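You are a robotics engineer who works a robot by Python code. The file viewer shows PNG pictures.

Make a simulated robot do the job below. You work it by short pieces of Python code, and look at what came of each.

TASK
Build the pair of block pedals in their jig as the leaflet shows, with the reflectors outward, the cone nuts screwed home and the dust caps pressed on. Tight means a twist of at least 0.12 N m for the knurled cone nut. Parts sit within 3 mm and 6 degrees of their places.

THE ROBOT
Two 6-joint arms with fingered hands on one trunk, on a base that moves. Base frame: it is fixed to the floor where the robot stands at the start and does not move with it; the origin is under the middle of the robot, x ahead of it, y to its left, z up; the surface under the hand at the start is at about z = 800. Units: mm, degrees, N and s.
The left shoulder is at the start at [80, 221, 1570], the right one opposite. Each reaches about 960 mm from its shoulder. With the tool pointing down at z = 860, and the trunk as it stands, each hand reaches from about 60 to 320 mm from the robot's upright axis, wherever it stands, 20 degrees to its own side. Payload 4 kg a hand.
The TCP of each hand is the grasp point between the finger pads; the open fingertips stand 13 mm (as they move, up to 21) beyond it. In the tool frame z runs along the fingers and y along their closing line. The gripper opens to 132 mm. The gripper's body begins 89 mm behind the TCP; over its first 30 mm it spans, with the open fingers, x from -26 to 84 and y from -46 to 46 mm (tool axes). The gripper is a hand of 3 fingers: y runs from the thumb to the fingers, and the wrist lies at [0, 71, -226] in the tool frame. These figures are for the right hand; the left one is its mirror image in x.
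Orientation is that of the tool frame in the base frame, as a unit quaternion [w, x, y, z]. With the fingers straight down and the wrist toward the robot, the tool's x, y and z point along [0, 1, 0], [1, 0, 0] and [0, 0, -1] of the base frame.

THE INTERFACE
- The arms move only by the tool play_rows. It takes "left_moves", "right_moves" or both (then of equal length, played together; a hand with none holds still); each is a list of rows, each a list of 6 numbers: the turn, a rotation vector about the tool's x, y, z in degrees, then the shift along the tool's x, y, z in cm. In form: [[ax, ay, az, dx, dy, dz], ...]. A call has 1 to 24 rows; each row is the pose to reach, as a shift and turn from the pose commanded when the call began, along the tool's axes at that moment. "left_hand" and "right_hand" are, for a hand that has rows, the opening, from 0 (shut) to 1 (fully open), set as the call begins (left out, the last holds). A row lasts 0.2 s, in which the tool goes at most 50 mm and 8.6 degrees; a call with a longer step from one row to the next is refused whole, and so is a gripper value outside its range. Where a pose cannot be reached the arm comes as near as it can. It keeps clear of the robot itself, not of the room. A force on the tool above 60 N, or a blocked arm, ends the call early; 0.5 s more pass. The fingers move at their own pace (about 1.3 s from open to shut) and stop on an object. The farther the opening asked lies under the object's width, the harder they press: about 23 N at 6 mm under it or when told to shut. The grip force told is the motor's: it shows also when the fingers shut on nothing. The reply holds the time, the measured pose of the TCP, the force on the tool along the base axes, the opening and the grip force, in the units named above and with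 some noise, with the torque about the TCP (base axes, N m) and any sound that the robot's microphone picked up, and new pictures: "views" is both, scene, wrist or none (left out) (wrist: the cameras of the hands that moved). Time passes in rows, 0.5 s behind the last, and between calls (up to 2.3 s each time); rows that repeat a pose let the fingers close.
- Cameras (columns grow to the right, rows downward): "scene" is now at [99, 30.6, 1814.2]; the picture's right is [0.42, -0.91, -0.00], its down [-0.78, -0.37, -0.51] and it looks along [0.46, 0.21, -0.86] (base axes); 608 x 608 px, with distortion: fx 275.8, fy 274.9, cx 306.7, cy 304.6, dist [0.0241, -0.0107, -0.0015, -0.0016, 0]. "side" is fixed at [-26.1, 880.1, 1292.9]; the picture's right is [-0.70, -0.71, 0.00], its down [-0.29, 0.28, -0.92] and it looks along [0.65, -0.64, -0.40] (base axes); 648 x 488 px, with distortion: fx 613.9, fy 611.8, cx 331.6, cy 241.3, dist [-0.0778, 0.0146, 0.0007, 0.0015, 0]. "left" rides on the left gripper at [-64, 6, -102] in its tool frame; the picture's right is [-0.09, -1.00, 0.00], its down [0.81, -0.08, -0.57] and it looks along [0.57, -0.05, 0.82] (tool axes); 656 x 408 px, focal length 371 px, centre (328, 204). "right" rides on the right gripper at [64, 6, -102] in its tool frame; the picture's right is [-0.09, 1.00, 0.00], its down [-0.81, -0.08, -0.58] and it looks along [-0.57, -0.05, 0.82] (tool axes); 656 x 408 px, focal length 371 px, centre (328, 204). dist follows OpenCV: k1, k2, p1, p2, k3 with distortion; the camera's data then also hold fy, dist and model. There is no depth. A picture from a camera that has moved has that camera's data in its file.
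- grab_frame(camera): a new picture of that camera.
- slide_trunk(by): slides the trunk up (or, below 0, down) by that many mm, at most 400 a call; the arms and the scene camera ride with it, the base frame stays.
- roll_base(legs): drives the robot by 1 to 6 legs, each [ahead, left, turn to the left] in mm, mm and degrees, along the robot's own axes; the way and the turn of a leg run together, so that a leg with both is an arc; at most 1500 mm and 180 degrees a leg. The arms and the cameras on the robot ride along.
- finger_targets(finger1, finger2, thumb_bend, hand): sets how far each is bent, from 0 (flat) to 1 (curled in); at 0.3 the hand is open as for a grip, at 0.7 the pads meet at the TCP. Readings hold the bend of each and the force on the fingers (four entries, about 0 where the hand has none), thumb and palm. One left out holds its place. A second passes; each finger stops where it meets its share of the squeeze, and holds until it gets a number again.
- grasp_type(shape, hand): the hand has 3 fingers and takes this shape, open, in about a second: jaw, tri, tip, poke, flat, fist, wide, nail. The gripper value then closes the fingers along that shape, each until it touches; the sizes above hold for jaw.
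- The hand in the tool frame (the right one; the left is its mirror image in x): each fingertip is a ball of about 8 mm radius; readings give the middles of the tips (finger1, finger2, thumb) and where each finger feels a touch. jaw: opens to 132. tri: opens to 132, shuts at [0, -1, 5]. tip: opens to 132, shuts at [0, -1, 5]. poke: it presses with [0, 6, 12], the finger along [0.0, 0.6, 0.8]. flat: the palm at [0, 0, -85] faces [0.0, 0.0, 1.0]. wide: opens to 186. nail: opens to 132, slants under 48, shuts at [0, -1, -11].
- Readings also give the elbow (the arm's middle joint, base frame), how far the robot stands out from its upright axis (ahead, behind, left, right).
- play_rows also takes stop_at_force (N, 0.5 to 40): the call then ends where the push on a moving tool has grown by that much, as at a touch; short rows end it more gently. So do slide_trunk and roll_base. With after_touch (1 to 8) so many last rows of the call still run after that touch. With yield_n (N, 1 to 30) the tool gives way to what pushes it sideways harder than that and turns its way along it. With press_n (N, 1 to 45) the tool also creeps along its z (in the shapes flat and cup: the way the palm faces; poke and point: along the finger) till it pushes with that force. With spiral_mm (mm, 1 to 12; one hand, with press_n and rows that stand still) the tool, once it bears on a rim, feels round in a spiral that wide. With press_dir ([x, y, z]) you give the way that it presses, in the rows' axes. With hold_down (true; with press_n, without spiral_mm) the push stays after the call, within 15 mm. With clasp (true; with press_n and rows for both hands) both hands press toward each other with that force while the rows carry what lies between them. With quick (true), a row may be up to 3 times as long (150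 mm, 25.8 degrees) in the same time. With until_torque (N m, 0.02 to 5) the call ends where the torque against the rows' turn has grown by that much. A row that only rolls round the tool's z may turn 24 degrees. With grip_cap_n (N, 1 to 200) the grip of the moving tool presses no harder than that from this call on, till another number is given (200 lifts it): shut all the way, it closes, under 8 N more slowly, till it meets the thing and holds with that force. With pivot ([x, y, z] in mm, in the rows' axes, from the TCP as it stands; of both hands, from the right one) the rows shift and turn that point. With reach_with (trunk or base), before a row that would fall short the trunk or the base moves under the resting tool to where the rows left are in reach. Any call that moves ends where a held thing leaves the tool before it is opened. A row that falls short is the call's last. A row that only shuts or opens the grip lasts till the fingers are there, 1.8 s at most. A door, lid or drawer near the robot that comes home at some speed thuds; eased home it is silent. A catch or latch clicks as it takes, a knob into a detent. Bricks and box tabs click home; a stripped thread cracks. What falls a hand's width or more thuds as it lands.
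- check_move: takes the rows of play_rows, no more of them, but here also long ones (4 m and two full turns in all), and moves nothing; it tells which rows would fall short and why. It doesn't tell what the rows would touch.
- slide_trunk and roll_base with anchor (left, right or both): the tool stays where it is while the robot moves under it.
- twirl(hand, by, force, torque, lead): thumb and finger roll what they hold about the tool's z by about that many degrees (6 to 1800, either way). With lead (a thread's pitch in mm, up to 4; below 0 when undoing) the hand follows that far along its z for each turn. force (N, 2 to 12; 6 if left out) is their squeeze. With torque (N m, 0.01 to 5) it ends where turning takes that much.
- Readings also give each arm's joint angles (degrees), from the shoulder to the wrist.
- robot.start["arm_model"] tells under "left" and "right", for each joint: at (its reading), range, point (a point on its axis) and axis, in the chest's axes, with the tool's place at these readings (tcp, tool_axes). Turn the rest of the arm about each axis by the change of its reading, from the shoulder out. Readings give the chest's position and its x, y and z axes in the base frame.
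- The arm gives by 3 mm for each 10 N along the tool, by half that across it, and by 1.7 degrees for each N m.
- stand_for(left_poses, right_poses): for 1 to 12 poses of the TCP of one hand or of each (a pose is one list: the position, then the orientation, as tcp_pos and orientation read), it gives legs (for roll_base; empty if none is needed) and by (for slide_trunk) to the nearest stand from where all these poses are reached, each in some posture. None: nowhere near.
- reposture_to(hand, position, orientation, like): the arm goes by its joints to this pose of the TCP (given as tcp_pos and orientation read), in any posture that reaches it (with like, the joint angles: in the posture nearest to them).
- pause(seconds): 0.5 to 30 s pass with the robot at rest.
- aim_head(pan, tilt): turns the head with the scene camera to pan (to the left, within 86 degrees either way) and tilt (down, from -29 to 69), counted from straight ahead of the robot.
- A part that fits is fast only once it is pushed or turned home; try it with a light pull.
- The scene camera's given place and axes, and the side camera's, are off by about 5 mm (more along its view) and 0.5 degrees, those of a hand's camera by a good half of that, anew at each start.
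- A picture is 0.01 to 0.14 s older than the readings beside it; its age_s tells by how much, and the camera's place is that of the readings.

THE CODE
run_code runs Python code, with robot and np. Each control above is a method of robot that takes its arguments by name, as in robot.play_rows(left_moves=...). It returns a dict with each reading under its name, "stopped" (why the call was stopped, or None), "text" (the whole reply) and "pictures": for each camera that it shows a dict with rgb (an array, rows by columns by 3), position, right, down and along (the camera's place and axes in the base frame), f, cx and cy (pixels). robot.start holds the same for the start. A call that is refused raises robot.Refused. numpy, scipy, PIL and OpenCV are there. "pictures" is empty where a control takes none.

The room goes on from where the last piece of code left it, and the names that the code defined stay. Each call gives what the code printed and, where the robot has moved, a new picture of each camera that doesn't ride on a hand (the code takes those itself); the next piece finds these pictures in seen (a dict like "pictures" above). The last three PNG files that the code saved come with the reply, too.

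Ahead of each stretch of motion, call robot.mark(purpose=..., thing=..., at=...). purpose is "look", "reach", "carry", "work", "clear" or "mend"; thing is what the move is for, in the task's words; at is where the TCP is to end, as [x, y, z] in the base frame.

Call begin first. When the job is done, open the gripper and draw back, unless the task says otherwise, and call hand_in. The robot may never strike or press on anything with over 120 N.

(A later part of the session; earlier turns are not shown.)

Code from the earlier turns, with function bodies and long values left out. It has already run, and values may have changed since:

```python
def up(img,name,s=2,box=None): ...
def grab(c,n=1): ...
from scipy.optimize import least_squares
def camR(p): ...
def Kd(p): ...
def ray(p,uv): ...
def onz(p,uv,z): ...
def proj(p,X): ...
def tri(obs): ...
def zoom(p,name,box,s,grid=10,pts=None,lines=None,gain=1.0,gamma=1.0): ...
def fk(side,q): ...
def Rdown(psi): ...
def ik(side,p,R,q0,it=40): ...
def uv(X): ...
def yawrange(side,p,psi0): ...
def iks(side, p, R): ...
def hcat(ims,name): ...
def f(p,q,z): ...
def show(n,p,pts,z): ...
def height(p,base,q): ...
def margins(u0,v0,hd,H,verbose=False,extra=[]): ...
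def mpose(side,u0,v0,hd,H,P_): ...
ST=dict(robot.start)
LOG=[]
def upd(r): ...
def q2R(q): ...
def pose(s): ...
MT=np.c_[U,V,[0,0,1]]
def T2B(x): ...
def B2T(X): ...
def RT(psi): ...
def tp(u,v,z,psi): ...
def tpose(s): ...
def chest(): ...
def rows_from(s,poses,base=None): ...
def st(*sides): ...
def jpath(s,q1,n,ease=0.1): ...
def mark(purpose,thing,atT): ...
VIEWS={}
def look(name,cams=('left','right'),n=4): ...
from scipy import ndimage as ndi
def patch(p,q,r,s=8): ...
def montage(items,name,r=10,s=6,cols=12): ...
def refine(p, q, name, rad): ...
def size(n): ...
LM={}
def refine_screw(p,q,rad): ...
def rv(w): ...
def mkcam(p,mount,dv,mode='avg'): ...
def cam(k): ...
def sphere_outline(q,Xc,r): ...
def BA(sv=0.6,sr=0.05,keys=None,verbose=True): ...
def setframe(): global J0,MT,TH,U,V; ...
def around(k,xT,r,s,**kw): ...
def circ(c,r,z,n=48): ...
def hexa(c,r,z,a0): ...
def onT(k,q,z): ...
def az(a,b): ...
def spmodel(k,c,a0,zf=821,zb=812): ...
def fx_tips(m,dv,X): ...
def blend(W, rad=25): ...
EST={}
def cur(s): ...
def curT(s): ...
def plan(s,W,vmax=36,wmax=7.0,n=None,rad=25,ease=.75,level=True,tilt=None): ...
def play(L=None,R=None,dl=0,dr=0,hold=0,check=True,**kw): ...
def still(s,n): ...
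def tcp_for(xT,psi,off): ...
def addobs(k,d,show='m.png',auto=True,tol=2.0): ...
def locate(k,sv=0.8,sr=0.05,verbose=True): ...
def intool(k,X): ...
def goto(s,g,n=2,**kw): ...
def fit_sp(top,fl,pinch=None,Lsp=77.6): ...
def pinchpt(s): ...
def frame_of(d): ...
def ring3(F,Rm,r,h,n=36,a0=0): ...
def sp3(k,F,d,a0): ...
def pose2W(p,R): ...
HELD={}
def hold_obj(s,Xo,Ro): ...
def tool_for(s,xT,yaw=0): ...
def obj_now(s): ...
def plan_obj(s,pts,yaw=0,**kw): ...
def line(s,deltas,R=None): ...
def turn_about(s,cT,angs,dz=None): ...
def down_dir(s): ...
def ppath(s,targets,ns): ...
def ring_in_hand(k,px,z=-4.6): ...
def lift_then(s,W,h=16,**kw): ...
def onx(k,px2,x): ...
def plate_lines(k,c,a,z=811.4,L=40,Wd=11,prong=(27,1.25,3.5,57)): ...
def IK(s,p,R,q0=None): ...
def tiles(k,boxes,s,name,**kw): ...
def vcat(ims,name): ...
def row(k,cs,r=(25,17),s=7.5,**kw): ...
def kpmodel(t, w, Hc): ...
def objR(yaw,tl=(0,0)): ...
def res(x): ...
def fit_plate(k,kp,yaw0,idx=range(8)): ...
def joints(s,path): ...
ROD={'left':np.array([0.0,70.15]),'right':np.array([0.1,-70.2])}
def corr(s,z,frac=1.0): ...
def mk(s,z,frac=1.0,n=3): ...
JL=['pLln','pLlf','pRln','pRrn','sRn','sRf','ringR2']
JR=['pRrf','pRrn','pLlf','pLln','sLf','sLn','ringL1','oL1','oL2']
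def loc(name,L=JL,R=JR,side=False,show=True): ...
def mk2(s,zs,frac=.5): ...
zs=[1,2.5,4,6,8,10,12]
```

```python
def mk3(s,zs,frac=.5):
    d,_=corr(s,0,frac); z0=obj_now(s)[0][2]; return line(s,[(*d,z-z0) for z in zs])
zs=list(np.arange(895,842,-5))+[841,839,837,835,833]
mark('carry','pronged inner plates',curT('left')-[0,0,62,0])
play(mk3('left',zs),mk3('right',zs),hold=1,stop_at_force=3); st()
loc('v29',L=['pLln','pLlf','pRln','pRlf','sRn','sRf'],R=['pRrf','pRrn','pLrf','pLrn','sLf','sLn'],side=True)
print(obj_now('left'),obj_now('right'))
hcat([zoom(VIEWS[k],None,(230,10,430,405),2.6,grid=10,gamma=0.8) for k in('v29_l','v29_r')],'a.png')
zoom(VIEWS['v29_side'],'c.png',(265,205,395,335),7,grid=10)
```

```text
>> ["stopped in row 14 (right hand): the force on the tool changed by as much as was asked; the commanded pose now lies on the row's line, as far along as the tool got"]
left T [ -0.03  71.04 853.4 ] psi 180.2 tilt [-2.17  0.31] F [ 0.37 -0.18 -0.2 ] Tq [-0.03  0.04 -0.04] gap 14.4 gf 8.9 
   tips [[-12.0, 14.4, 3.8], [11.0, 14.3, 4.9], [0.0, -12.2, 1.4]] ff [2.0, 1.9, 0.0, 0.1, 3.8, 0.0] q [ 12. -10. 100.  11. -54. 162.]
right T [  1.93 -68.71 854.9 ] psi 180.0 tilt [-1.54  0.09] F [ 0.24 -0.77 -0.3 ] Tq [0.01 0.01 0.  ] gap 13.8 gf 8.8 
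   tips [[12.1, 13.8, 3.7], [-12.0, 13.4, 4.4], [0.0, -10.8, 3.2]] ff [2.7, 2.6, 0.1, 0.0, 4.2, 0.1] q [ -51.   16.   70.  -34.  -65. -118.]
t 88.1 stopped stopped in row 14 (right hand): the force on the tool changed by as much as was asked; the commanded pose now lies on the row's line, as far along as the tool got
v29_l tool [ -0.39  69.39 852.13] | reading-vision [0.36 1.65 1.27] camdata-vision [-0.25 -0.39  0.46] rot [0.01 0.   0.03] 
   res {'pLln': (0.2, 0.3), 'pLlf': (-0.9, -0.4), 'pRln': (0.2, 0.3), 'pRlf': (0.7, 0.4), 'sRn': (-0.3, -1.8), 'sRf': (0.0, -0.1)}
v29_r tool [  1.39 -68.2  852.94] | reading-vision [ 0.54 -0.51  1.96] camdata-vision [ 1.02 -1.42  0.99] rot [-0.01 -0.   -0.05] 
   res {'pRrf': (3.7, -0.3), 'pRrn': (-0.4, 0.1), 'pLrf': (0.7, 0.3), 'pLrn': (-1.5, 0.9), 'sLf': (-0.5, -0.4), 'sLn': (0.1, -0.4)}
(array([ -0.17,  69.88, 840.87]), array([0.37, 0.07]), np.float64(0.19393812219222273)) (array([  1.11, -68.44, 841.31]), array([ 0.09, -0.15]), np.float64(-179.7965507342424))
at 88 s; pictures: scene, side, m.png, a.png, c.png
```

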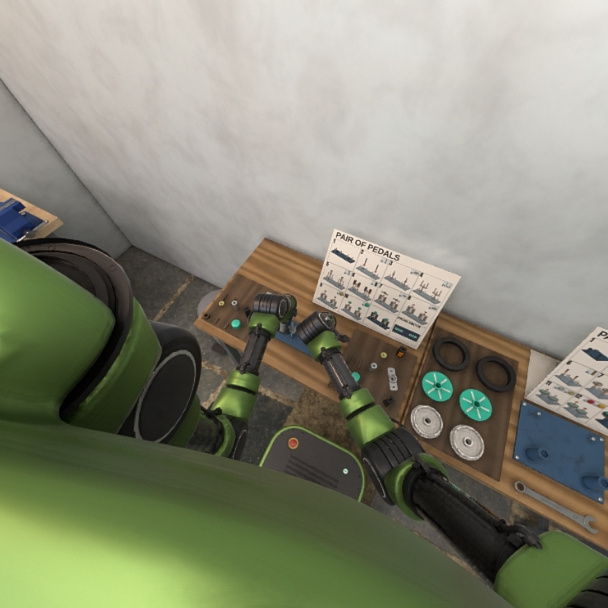

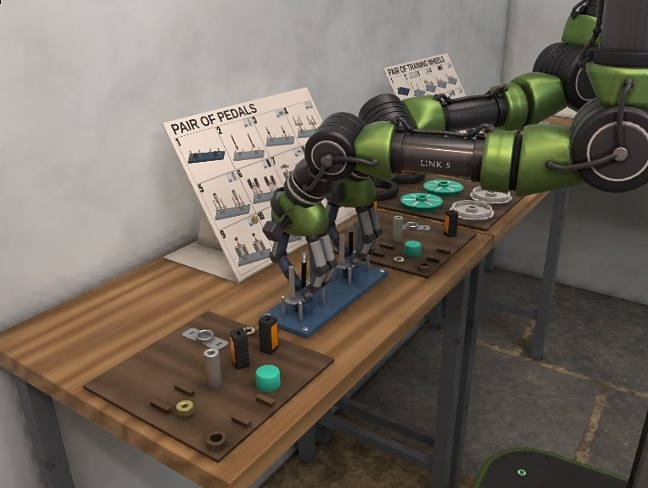

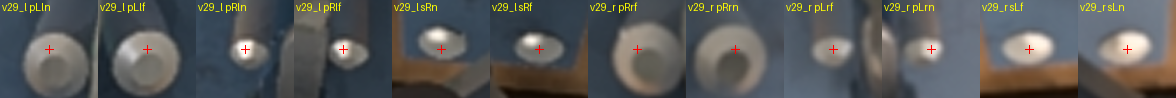

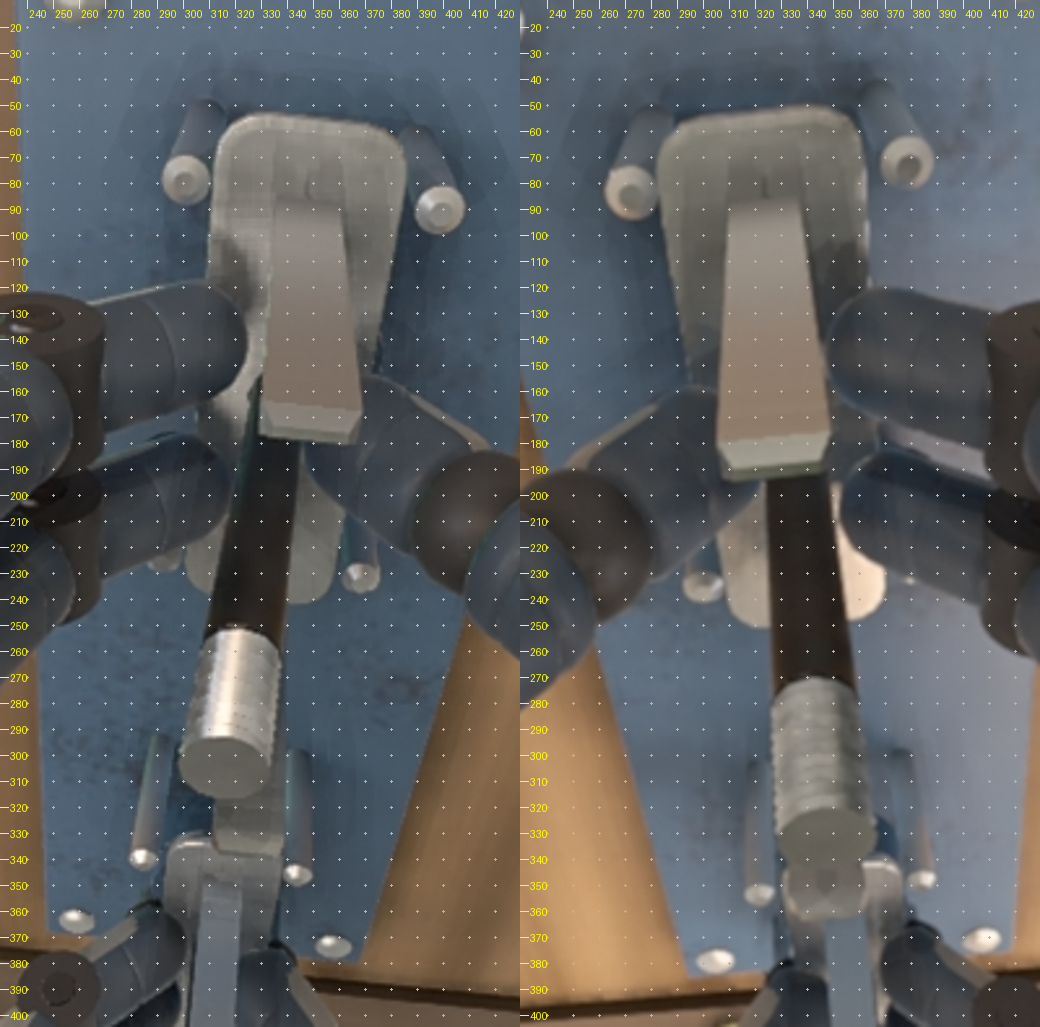

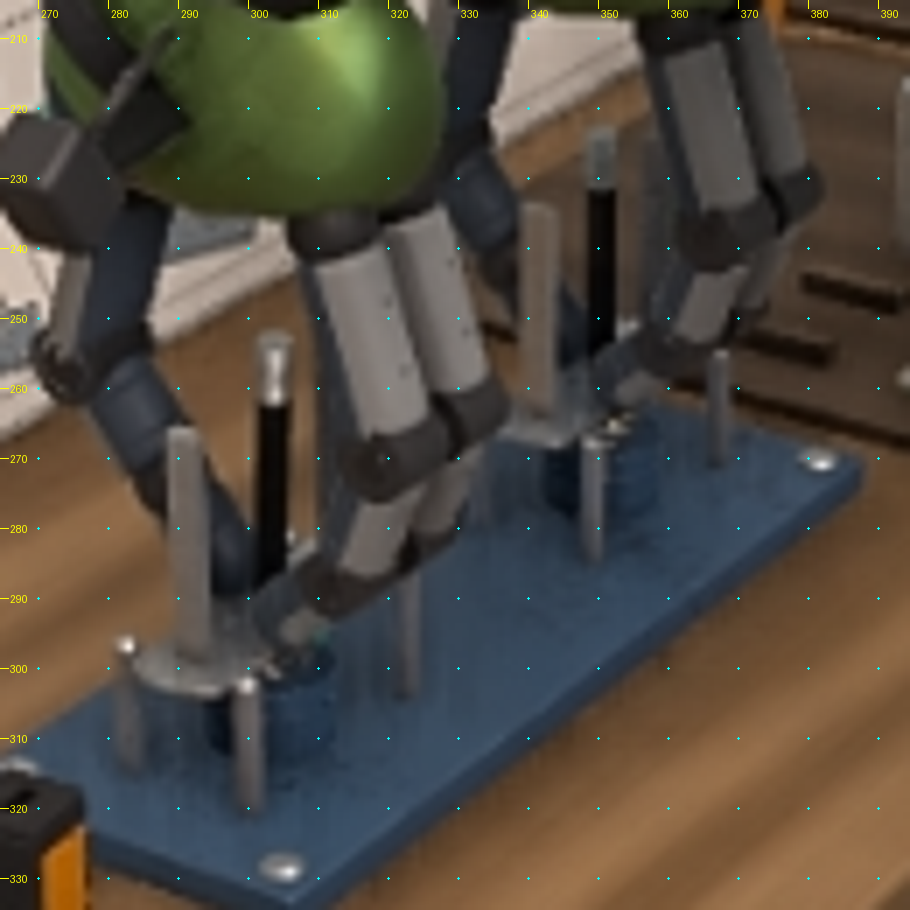

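```python
zs=[841,839.5,838,836.5,835,833.5]
a=mk3('left',zs,0.0); b=line('right',[(-0.7,-1.0,z-841.3) for z in [841.5,840,838.5,837,835.5,834]])
mark('carry','pronged inner plates',curT('left')-[0,0,4,0])
play(a,b,hold=1,stop_at_force=3); st()
look('v30',('left','right','side'))
hcat([zoom(VIEWS[k],None,(230,10,430,405),2.6,grid=10,gamma=0.8) for k in('v30_l','v30_r')],'a.png')
zoom(VIEWS['v30_side'],'c.png',(265,205,395,335),7,grid=10)
```

```text
>> ["stopped in row 5 (left hand): the force on the tool changed by as much as was asked; the commanded pose now lies on the row's line, as far along as the tool got"]
left T [  0.58  69.17 850.5 ] psi 180.2 tilt [-2.17  0.31] F [ 0.09 -0.53  0.4 ] Tq [-0.01 -0.02 -0.01] gap 14.4 gf 9.0 
   tips [[-12.1, 14.3, 4.9], [11.0, 14.3, 4.9], [0.0, -12.2, 1.4]] ff [2.1, 2.2, 0.0, 0.1, 4.5, 0.0] q [ 12.  -9. 100.  11. -54. 162.]
right T [  1.02 -70.05 852.  ] psi 180.0 tilt [-1.47 -0.  ] F [-0.15 -0.68 -0.6 ] Tq [-0.05 -0.02 -0.01] gap 13.8 gf 8.9 
   tips [[12.1, 13.8, 3.7], [-12.0, 13.4, 4.4], [0.0, -10.8, 3.2]] ff [2.6, 2.5, 0.0, 0.1, 4.7, 0.0] q [ -51.   16.   70.  -34.  -65. -117.]
t 89.7 stopped stopped in row 5 (left hand): the force on the tool changed by as much as was asked; the commanded pose now lies on the row's line, as far along as the tool got
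at 90 s; pictures: scene, side, a.png, c.png
```

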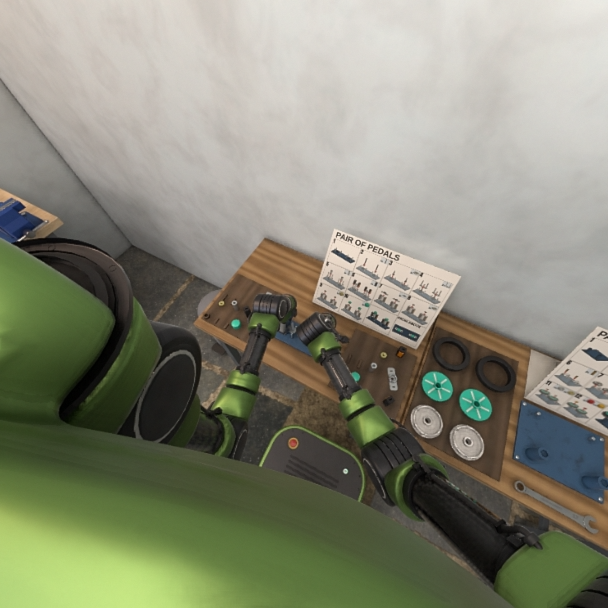

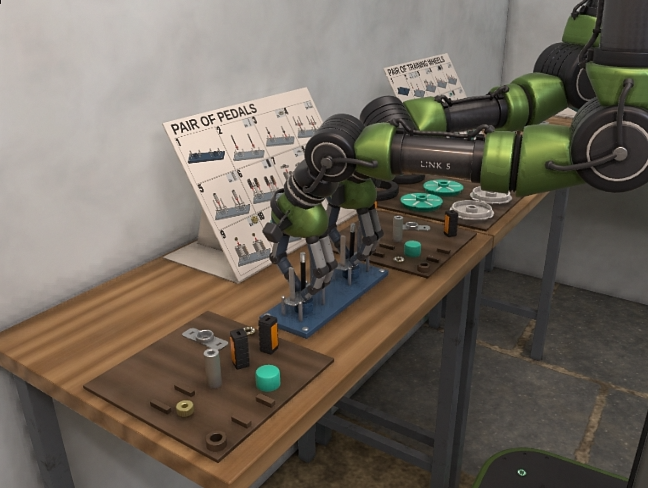

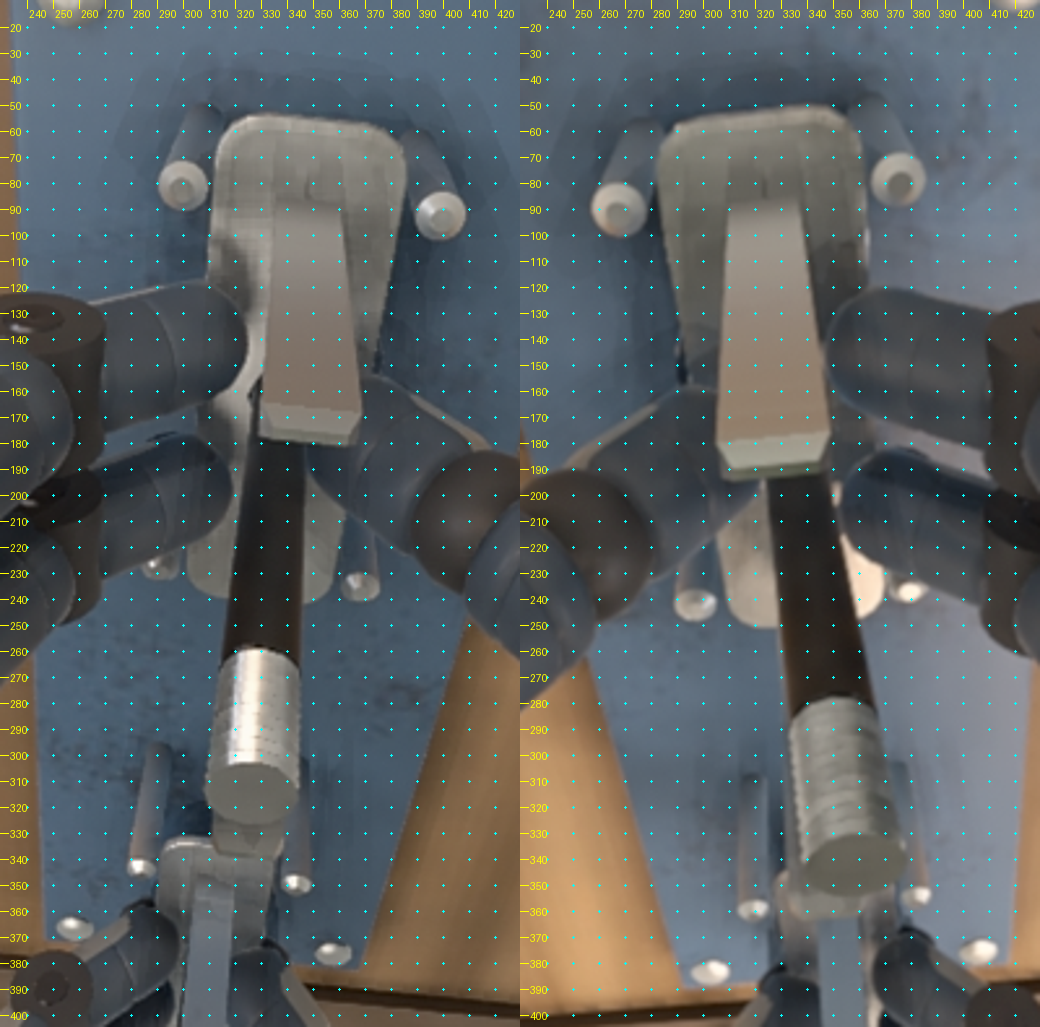

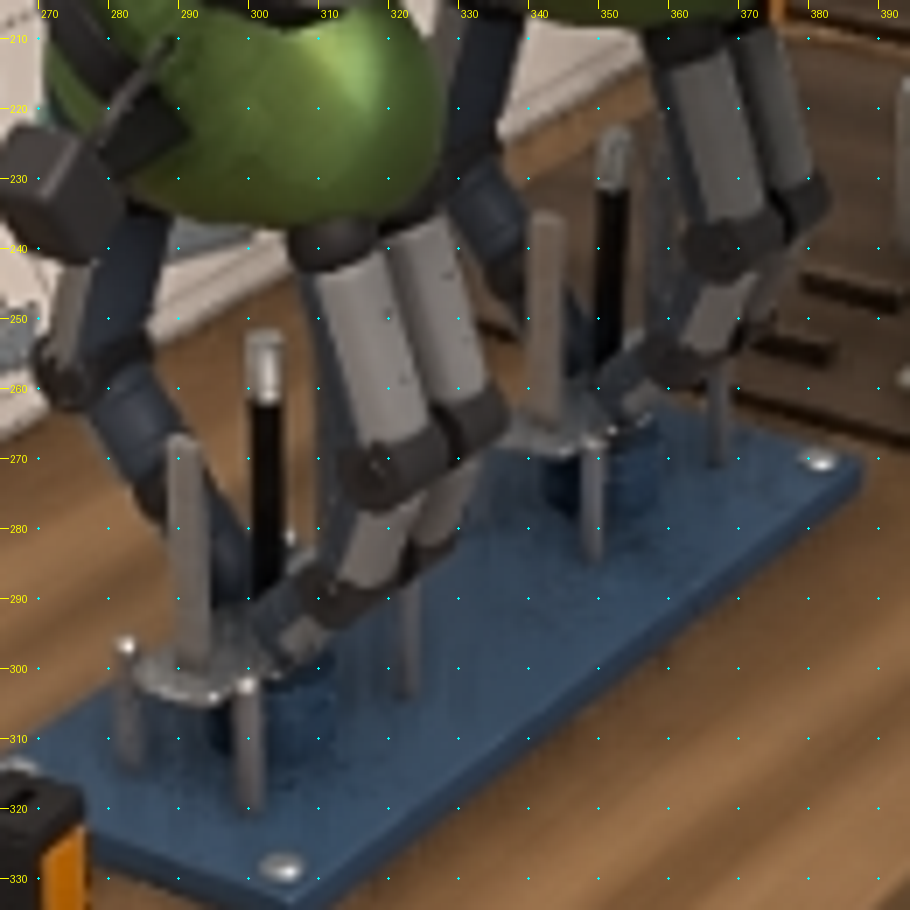

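```python
EST.clear(); cL=curT('left'); cR=curT('right')
bL=B2T(LM['barL']); bR=B2T(LM['barR'])
gL=tcp_for([bL[0],bL[1],844],176,[0,2,4.6]); gR=tcp_for([bR[0],bR[1],844],176,[0,2,4.6])
a=plan('left',[[cL[0],cL[1],948,180],[gL[0],gL[1],915,176],gL],vmax=32,rad=[20,35])
b=plan('right',[[cR[0],cR[1],948,180],[gR[0],gR[1],915,176],gR],vmax=32,rad=[20,35])
print(np.array([B2T(p) for p,_ in a]))
mark('reach','barrels',gL)
play(a,b,dl=2,dr=2,hold=1,left_hand=0.3,right_hand=0.3); st()
look('v31',('left','right','side'))
up(VIEWS['v31_l']['rgb'],'a.png',2); up(VIEWS['v31_r']['rgb'],'b.png',2)
zoom(VIEWS['v31_side'],'c.png',(265,205,395,335),7,grid=10)
```

```text
[[  0.58  69.17 856.85]
 [  0.58  69.17 875.28]
 [  0.58  69.17 904.95]
 [  0.52  70.52 936.8 ]
 [ -0.89  98.68 943.5 ]
 [ -2.47 130.28 938.68]
 [ -4.05 161.87 933.86]
 [ -5.63 193.47 929.04]
 [ -7.2  225.07 924.22]
 [ -8.78 256.6  919.04]
 [-10.02 281.47 900.85]
 [-10.22 285.48 872.17]
 [-10.22 285.48 854.34]
 [-10.22 285.48 848.6 ]]
left T [-10.29 285.09 848.7 ] psi 176.1 tilt [ 0.07 -0.09] F [-0.71  0.05  0.7 ] Tq [ 0.    0.02 -0.01] gap 39.4 gf 0.2 
   tips [[-12.1, 27.4, 5.4], [12.6, 27.2, 5.0], [0.8, -29.0, 3.8]] ff [0.1, 0.0, 0.1, 0.0, 0.0, 0.0] q [ 44.   6.  82.  33. -64. 121.]
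right T [   9.63 -259.88  848.4 ] psi 176.0 tilt [0. 0.] F [ 0.42 -0.4  -0.2 ] Tq [0.04 0.   0.02] gap 38.5 gf 0.1 
   tips [[11.5, 27.5, 5.0], [-12.5, 27.2, 5.4], [0.0, -28.8, 3.8]] ff [0.0, 0.0, 0.0, 0.1, 0.0, 0.0] q [ -32.   -5.   94.  -28.  -59. -133.]
t 94.3 stopped None
at 94 s; pictures: scene, side, a.png, b.png, c.png
```

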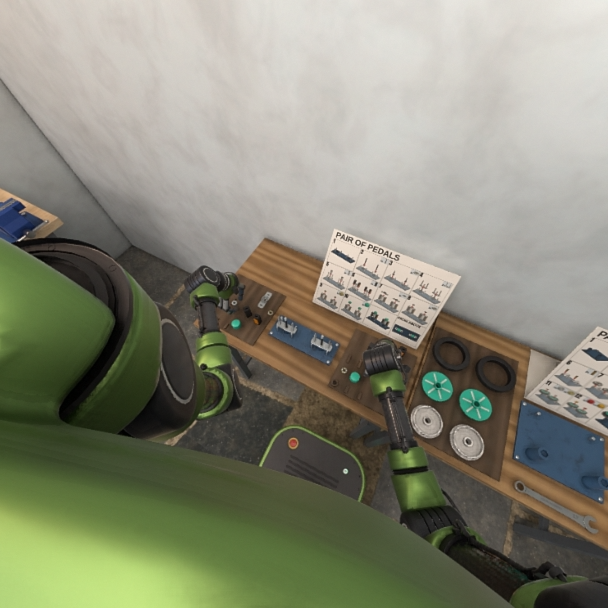

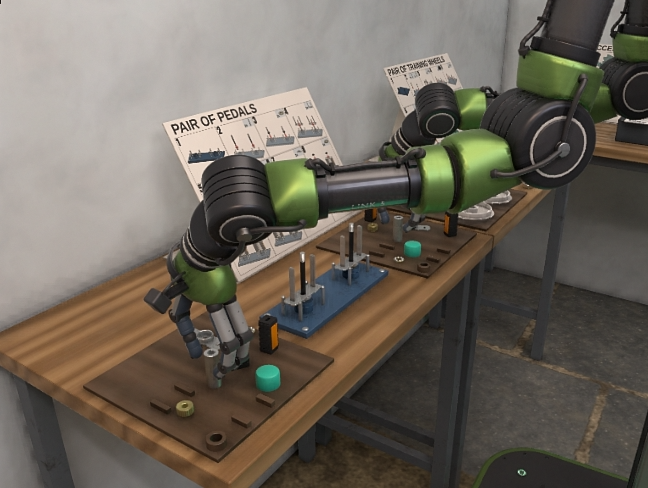

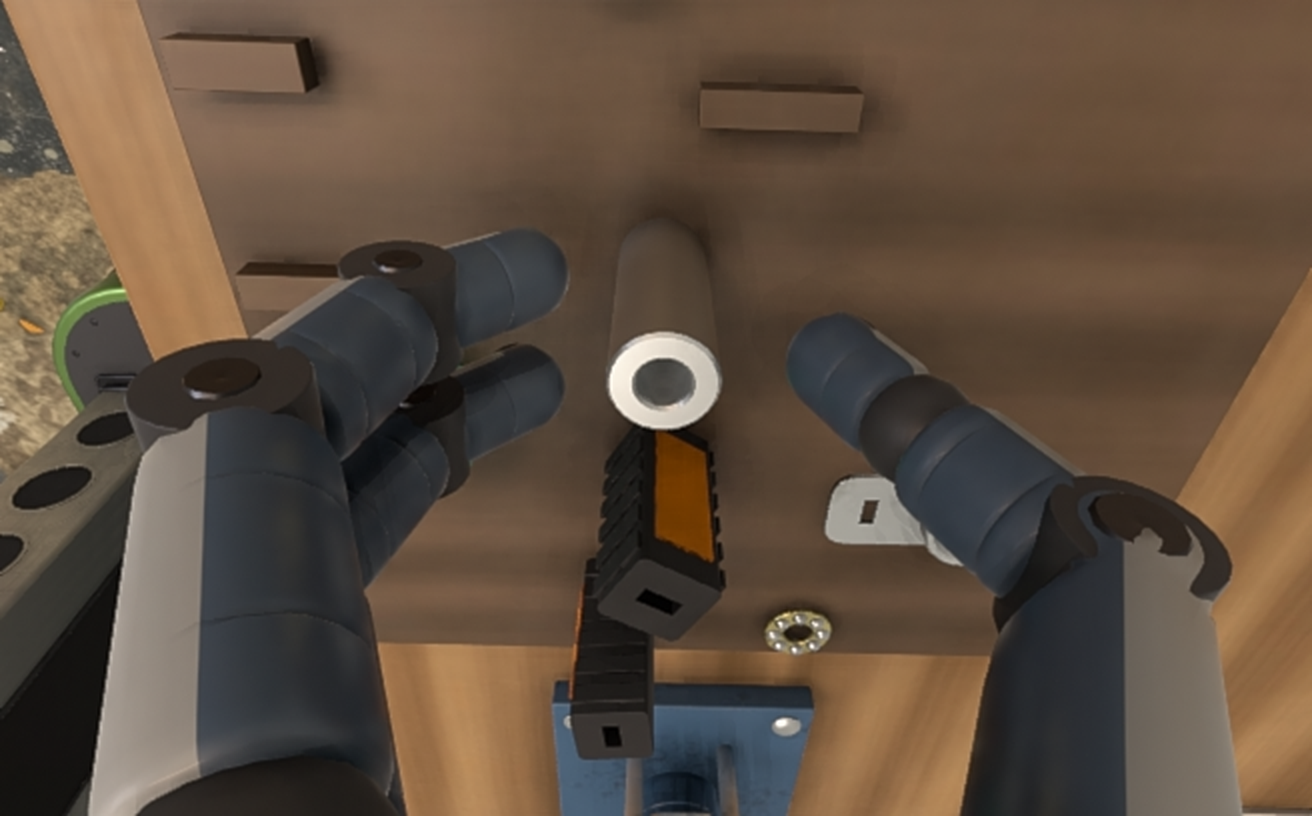

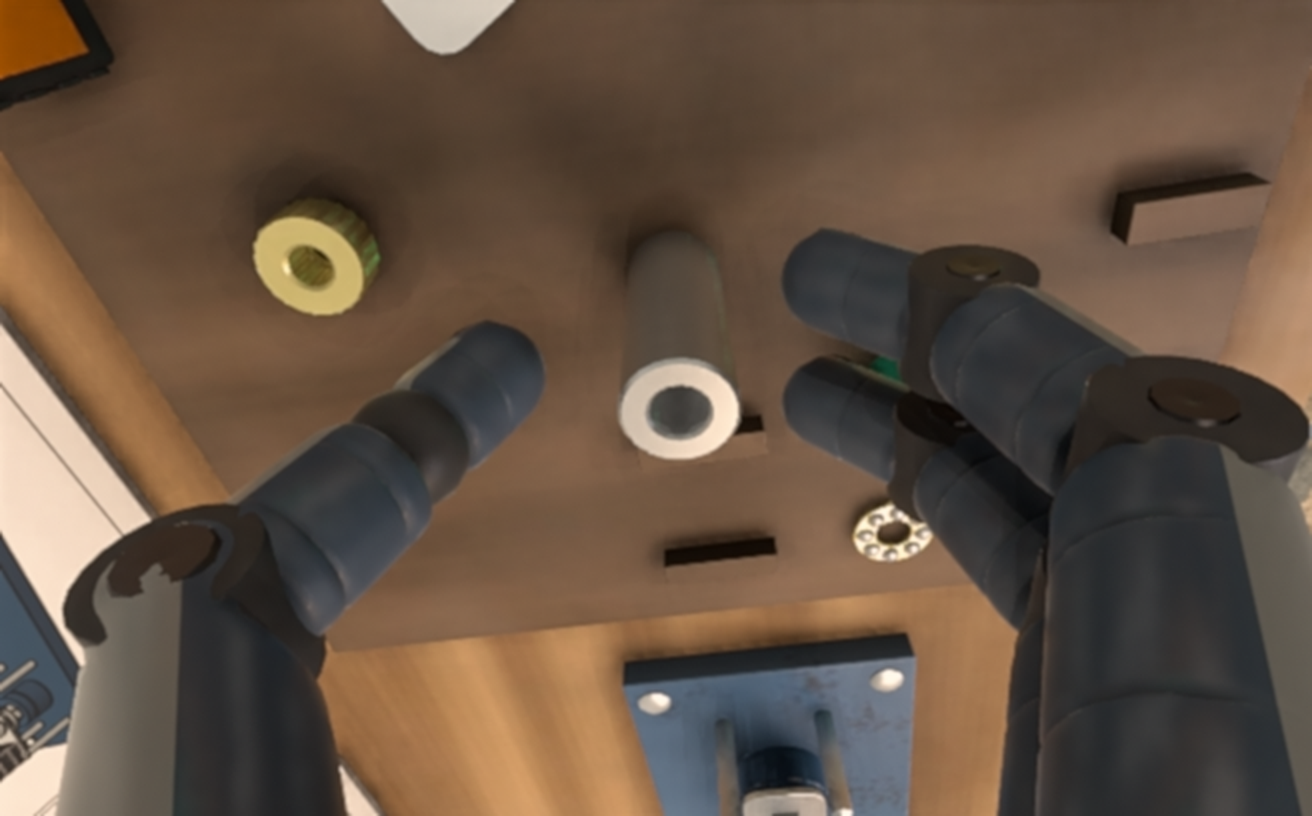

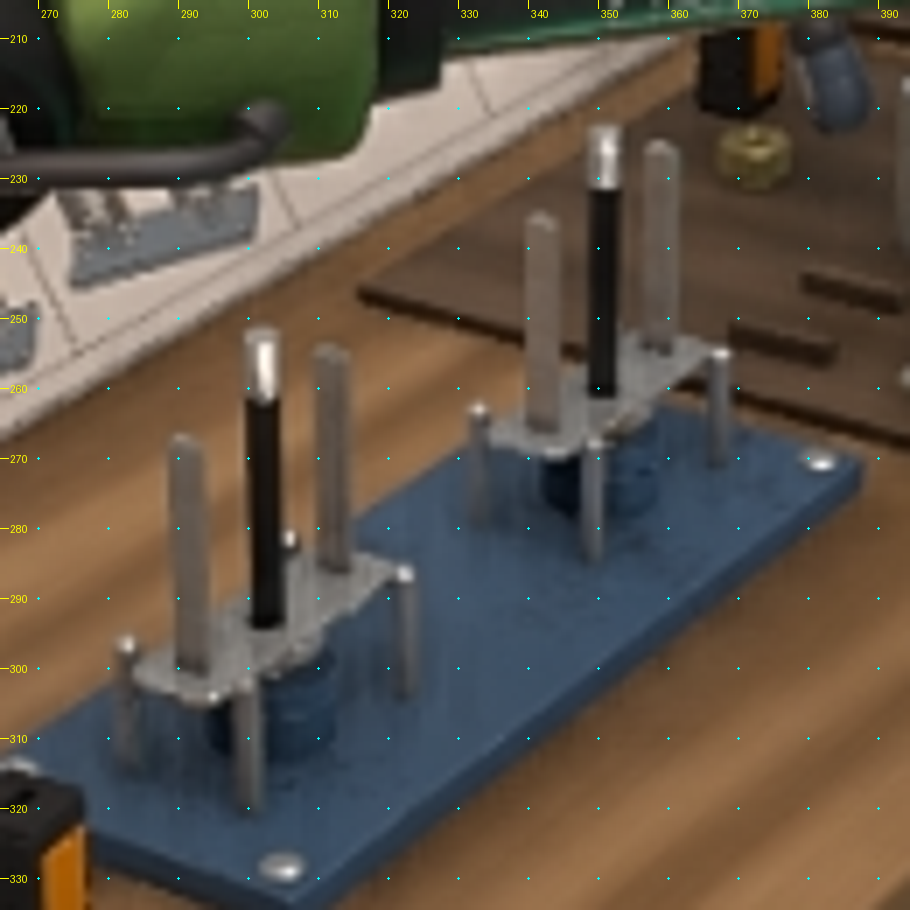

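```python
it=addobs('v31_l',dict(barL=(664,382),bLA=(660,602),bLB=(612,736),ringL1=(798,632),oL2=(869,512),sLf=(786,726)))
it+=addobs('v31_r',dict(barR=(680,410),nutR=(309,265),sRf=(654,703),sRn=(887,680)))
montage(it,'b.png',r=34,s=2,cols=10); locate('v31_l'); locate('v31_r')
print(intool('v31_l',LM['barL']),intool('v31_r',LM['barR']))
Ls=plate_lines('v31_side',(0,70),90,z=838,L=38,Wd=12,prong=(27,1.1,4,57))+plate_lines('v31_side',(0,-70),90,z=838,L=38,Wd=12,prong=(27,1.1,4,57))
zoom(cam('v31_side'),'a.png',(272,215,378,315),9,grid=0,lines=Ls)
```

```text
v31_l tool [-10.55 285.48 847.41] | reading-vision [ 0.26 -0.39  1.29] camdata-vision [ 1.91  0.76 -1.35] rot [-0.02  0.01 -0.03] 
   res {'barL': (0.1, -0.2), 'bLA': (0.3, -0.0), 'bLB': (0.0, 0.1), 'ringL1': (-0.5, 0.3), 'oL2': (-0.3, 0.1), 'sLf': (0.0, -0.1)}
v31_r tool [   9.77 -261.29  847.68] | reading-vision [-0.14  1.41  0.72] camdata-vision [ 0.3  -0.23 -0.55] rot [-0.01  0.    0.  ] 
   res {'barR': (-0.1, 0.2), 'nutR': (-0.0, -0.3), 'sRf': (0.6, 0.1), 'sRn': (-0.2, -0.1)}
[-0.04  1.67 -7.42] [-2.63  1.86 -7.16]
at 94 s; pictures: b.png, a.png
```

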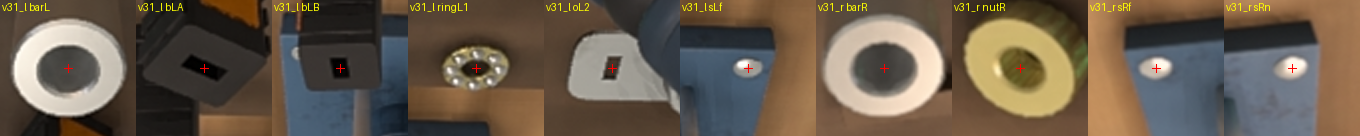

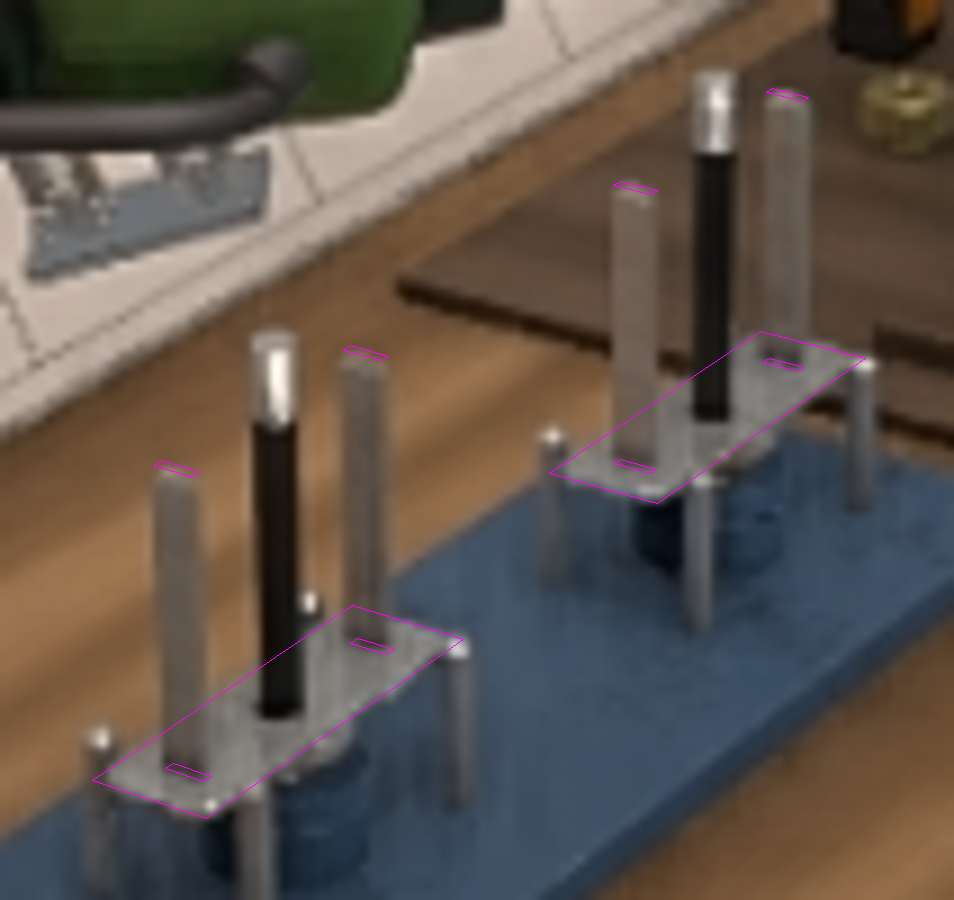

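```python
mark('reach','barrels',gR)
cR=curT('right')
play(still('left',2),goto('right',np.r_[gR[:2]+[0,-0.4],cR[2],176]),hold=4,left_hand=0,right_hand=0,grip_cap_n=8); st()
print(ST.get('left_touch'),ST.get('right_touch'))
look('v32')
hcat([zoom(VIEWS[k],None,(260,90,410,250),5,grid=10,gamma=0.8) for k in('v32_l','v32_r')],'a.png')
```

```text
left T [-10.31 284.99 848.6 ] psi 176.1 tilt [ 0.07 -0.09] F [-0.37 -0.74  0.  ] Tq [-0.02  0.   -0.04] gap 10.5 gf 5.3 
   tips [[-12.3, 14.0, 5.4], [12.5, 11.8, 4.7], [-0.5, -11.6, 4.7]] ff [2.3, 4.0, 0.0, 0.1, 5.2, 0.0] q [ 44.   6.  82.  33. -64. 121.]
right T [  10.85 -257.58  847.1 ] psi 176.0 tilt [0. 0.] F [ 0.36  0.23 -0.1 ] Tq [-0.03 -0.03  0.01] gap 9.8 gf 8.2 
   tips [[11.9, 14.1, 4.7], [-11.7, 12.6, 4.5], [0.1, -11.3, 4.3]] ff [4.4, 3.5, 0.1, 0.1, 7.3, 0.1] q [ -32.   -4.   94.  -28.  -59. -133.]
t 96.1 stopped None
[[-6.8, 9.8, 5.5], [7.9, 8.7, 5.5], [-1.1, -6.0, 3.8]] [[7.8, 9.5, 5.4], [-7.1, 10.7, 4.8], [-1.1, -3.7, 3.6]]
at 96 s; pictures: scene, side, a.png
```

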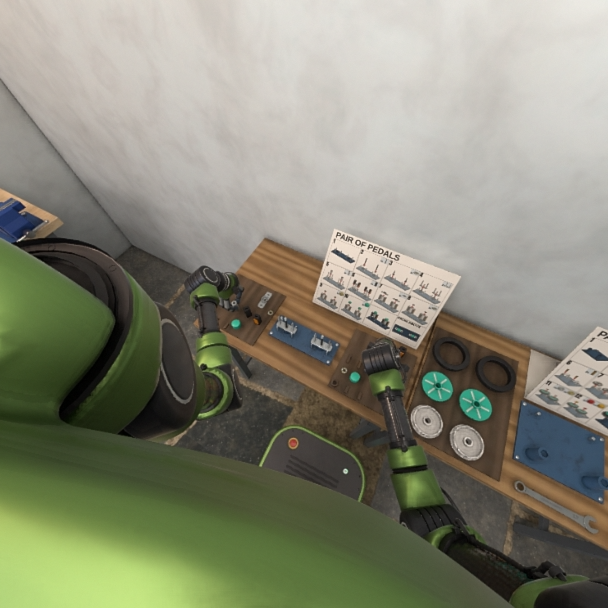

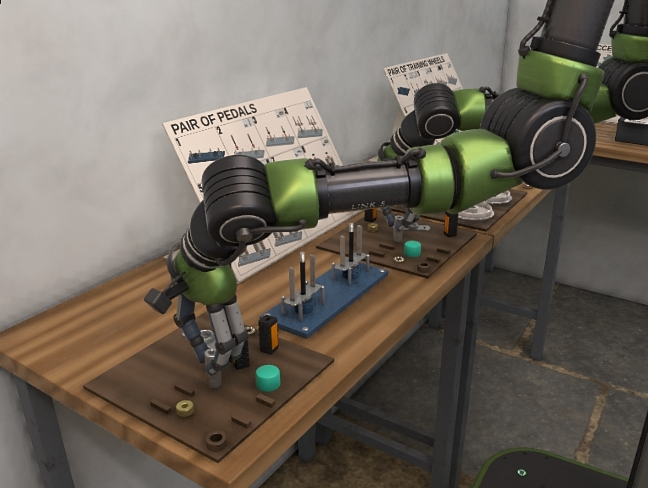

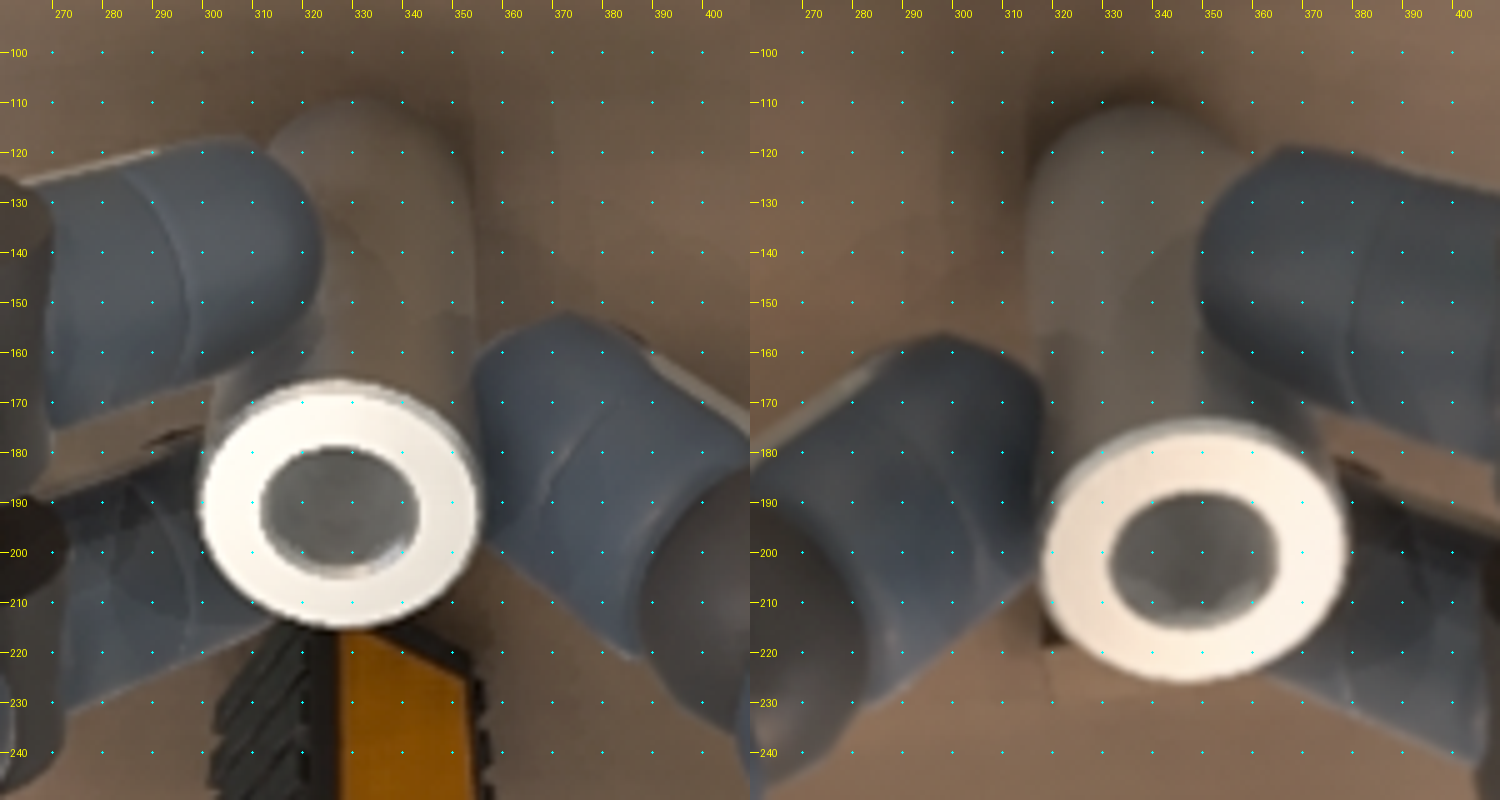

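```python
def curve_dist(C,pts):
    a=C[:-1]; d=np.diff(C,axis=0); out=[]
    for p in np.array(pts,float):
        t=np.clip(((p-a)*d).sum(1)/((d*d).sum(1)+1e-12),0,1); e=p-(a+t[:,None]*d); i=np.argmin((e*e).sum(1))
        out.append((d[i,0]*e[i,1]-d[i,1]*e[i,0])/(np.linalg.norm(d[i])+1e-12))
    return np.array(out)
def edge_pts(p,C,sign=None,w=3.0,ch=None,minc=6):
    # strongest edge along the normals of curve C
    g=p['rgb'].astype(np.float32); out=[]
    T_=np.gradient(C,axis=0); N=np.c_[-T_[:,1],T_[:,0]]; N/=np.linalg.norm(N,axis=1)[:,None]+1e-9
    ts=np.arange(-w-1,w+1.01,.25)
    for c,n in zip(C,N):
        xy=c+ts[:,None]*n; v=np.stack([ndi.map_coordinates(g[...,j],[xy[:,1],xy[:,0]],order=1,mode='nearest') for j in range(3)],1)
        dv=ndi.gaussian_filter1d(v,2,axis=0,order=1)*4; m=np.linalg.norm(dv,axis=1)[4:-4]; i=m.argmax()
        if m[i]>minc and 0<i<len(m)-1:
            off=.5*(m[i-1]-m[i+1])/(m[i-1]-2*m[i]+m[i+1]); out.append(c+(ts[4+i]+off*.25)*n)
    return np.array(out)
LB=48.4
def fit_barrel(k,top,bot,extra=[],x0=None):
    q=cam(k); t,R=q['tool']
    def mod(x):
        d=R@np.r_[x[3:5],-1]; d/=np.linalg.norm(d); return t+R@x[:3],d   # top centre, up axis
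    def res(x):
        Tc,d=mod(x); e=list((proj(q,Tc)-top)/.4)
        e+=list(curve_dist(proj(q,ring3(Tc,frame_of(d),9,-LB+.3,72)),bot)/.5); e.append((x[2]+7.3)/.8)
        for kk,px,h,sg in extra: e+=list((proj(cam(kk),Tc+h*d)-px)/sg)
        return np.array(e)
    s=least_squares(res,[0,3,-7,0,0]); Tc,d=mod(s.x); B=Tc-LB*d
    print(k,'top in tool',s.x[:3],'lean',np.degrees(s.x[3:]),'bottom T',B2T(B),'tilt',np.degrees(MT.T@d)[:2],'res',np.round(s.fun,1))
    return R.T@(B-t),R.T@frame_of(d)
HELD['left']=fit_barrel('v32_l',(327.3,191.7),[(314,119),(322,112),(332,109.3),(343,112),(351,120)])
HELD['right']=fit_barrel('v32_r',(348.3,201.5),[(317.5,122),(325,113.5),(337,110.5),(348,112.8),(356,119)])
cL=curT('left'); cR=curT('right')
wL,tL=pose2W(*tool_for('left',(0,70,913),0)); wR,tR=pose2W(*tool_for('right',(0,-70,913),4)); print(wL,tL,wR,tR)
a=plan('left',[[cL[0],cL[1],955,176],wL+[0,0,12,0],wL],vmax=28,rad=[40,10],tilt=tL)
b=plan('right',[[cR[0],cR[1],955,176],wR+[0,0,12,0],wR],vmax=28,rad=[40,10],tilt=tR)
print(joints('left',a)[:,5].round())
mark('carry','barrels',wL)
play(a,b,hold=1); st()
loc('v33',side=True)
up(VIEWS['v33_l']['rgb'],'a.png',2); up(VIEWS['v33_r']['rgb'],'b.png',2)
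```

```text
v32_l top in tool [ 0.89  2.9  -7.34] lean [1.27 2.14] bottom T [-10.6  285.79 806.25] tilt [-2.23 -1.18] res [ 0.   0.   0.5 -0.4 -0.1  0.2  0.1 -0. ]
v32_r top in tool [-1.38  4.7  -7.35] lean [-2.32  2.83] bottom T [   8.24 -258.52  805.84] tilt [-2.53  2.4 ] res [-0.   0.  -0.1  0.8 -0.5 -0.5  0.6 -0.1]
[  2.67  70.55 953.94 176.15] [-1.12  2.22  0.02] [  4.34 -71.07 953.78 180.18] [ 2.31  2.83 -0.06]
[122. 124. 126. 129. 132. 136. 139. 142. 146. 150. 154. 159. 160. 160.]
left T [  1.31  70.14 952.8 ] psi 176.2 tilt [-2.36 -1.06] F [ 0.39 -0.09 -0.1 ] Tq [ 0.01 -0.02  0.  ] gap 9.9 gf 8.3 
   tips [[-11.8, 12.5, 5.5], [12.5, 11.8, 4.7], [-0.5, -12.0, 2.6]] ff [3.2, 4.9, 0.1, 0.0, 6.9, 0.0] q [ 14.  -8. 116.  14. -72. 160.]
right T [  1.37 -70.33 954.4 ] psi 180.1 tilt [-2.6   2.32] F [-0.52  0.42 -0.5 ] Tq [-0.01  0.02 -0.01] gap 7.4 gf 8.1 
   tips [[11.9, 14.1, 4.7], [-11.7, 12.6, 4.5], [0.1, -11.3, 4.3]] ff [4.4, 3.6, 0.0, 0.0, 7.0, 0.0] q [ -50.   15.   89.  -28.  -79. -127.]
t 99.6 stopped None
v33_l tool [  0.76  70.23 953.65] | reading-vision [ 0.55 -0.09 -0.85] camdata-vision [-0.72  0.19  0.36] rot [-0.    0.    0.07] 
   res {'pLln': (-0.0, -0.1), 'pLlf': (-1.1, -0.1), 'pRln': (0.7, 0.4), 'pRrn': (0.7, 0.6), 'sRn': (0.0, -0.2), 'sRf': (-0.1, -0.3), 'ringR2': (0.1, -0.0)}
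v33_r tool [  2.04 -70.59 954.14] | reading-vision [-0.67  0.26  0.26] camdata-vision [ 0.39 -1.19  1.14] rot [ 0.02 -0.01 -0.  ] 
   res {'pRrf': (1.1, 0.7), 'pRrn': (-0.3, -0.6), 'pLlf': (-0.0, -0.3), 'pLln': (-0.4, -0.4), 'sLf': (-0.3, 0.1), 'sLn': (-0.3, 0.1), 'ringL1': (0.2, -0.1), 'oL1': (0.1, 0.4), 'oL2': (0.2, 0.3)}
at 100 s; pictures: scene, side, m.png, a.png, b.png
```

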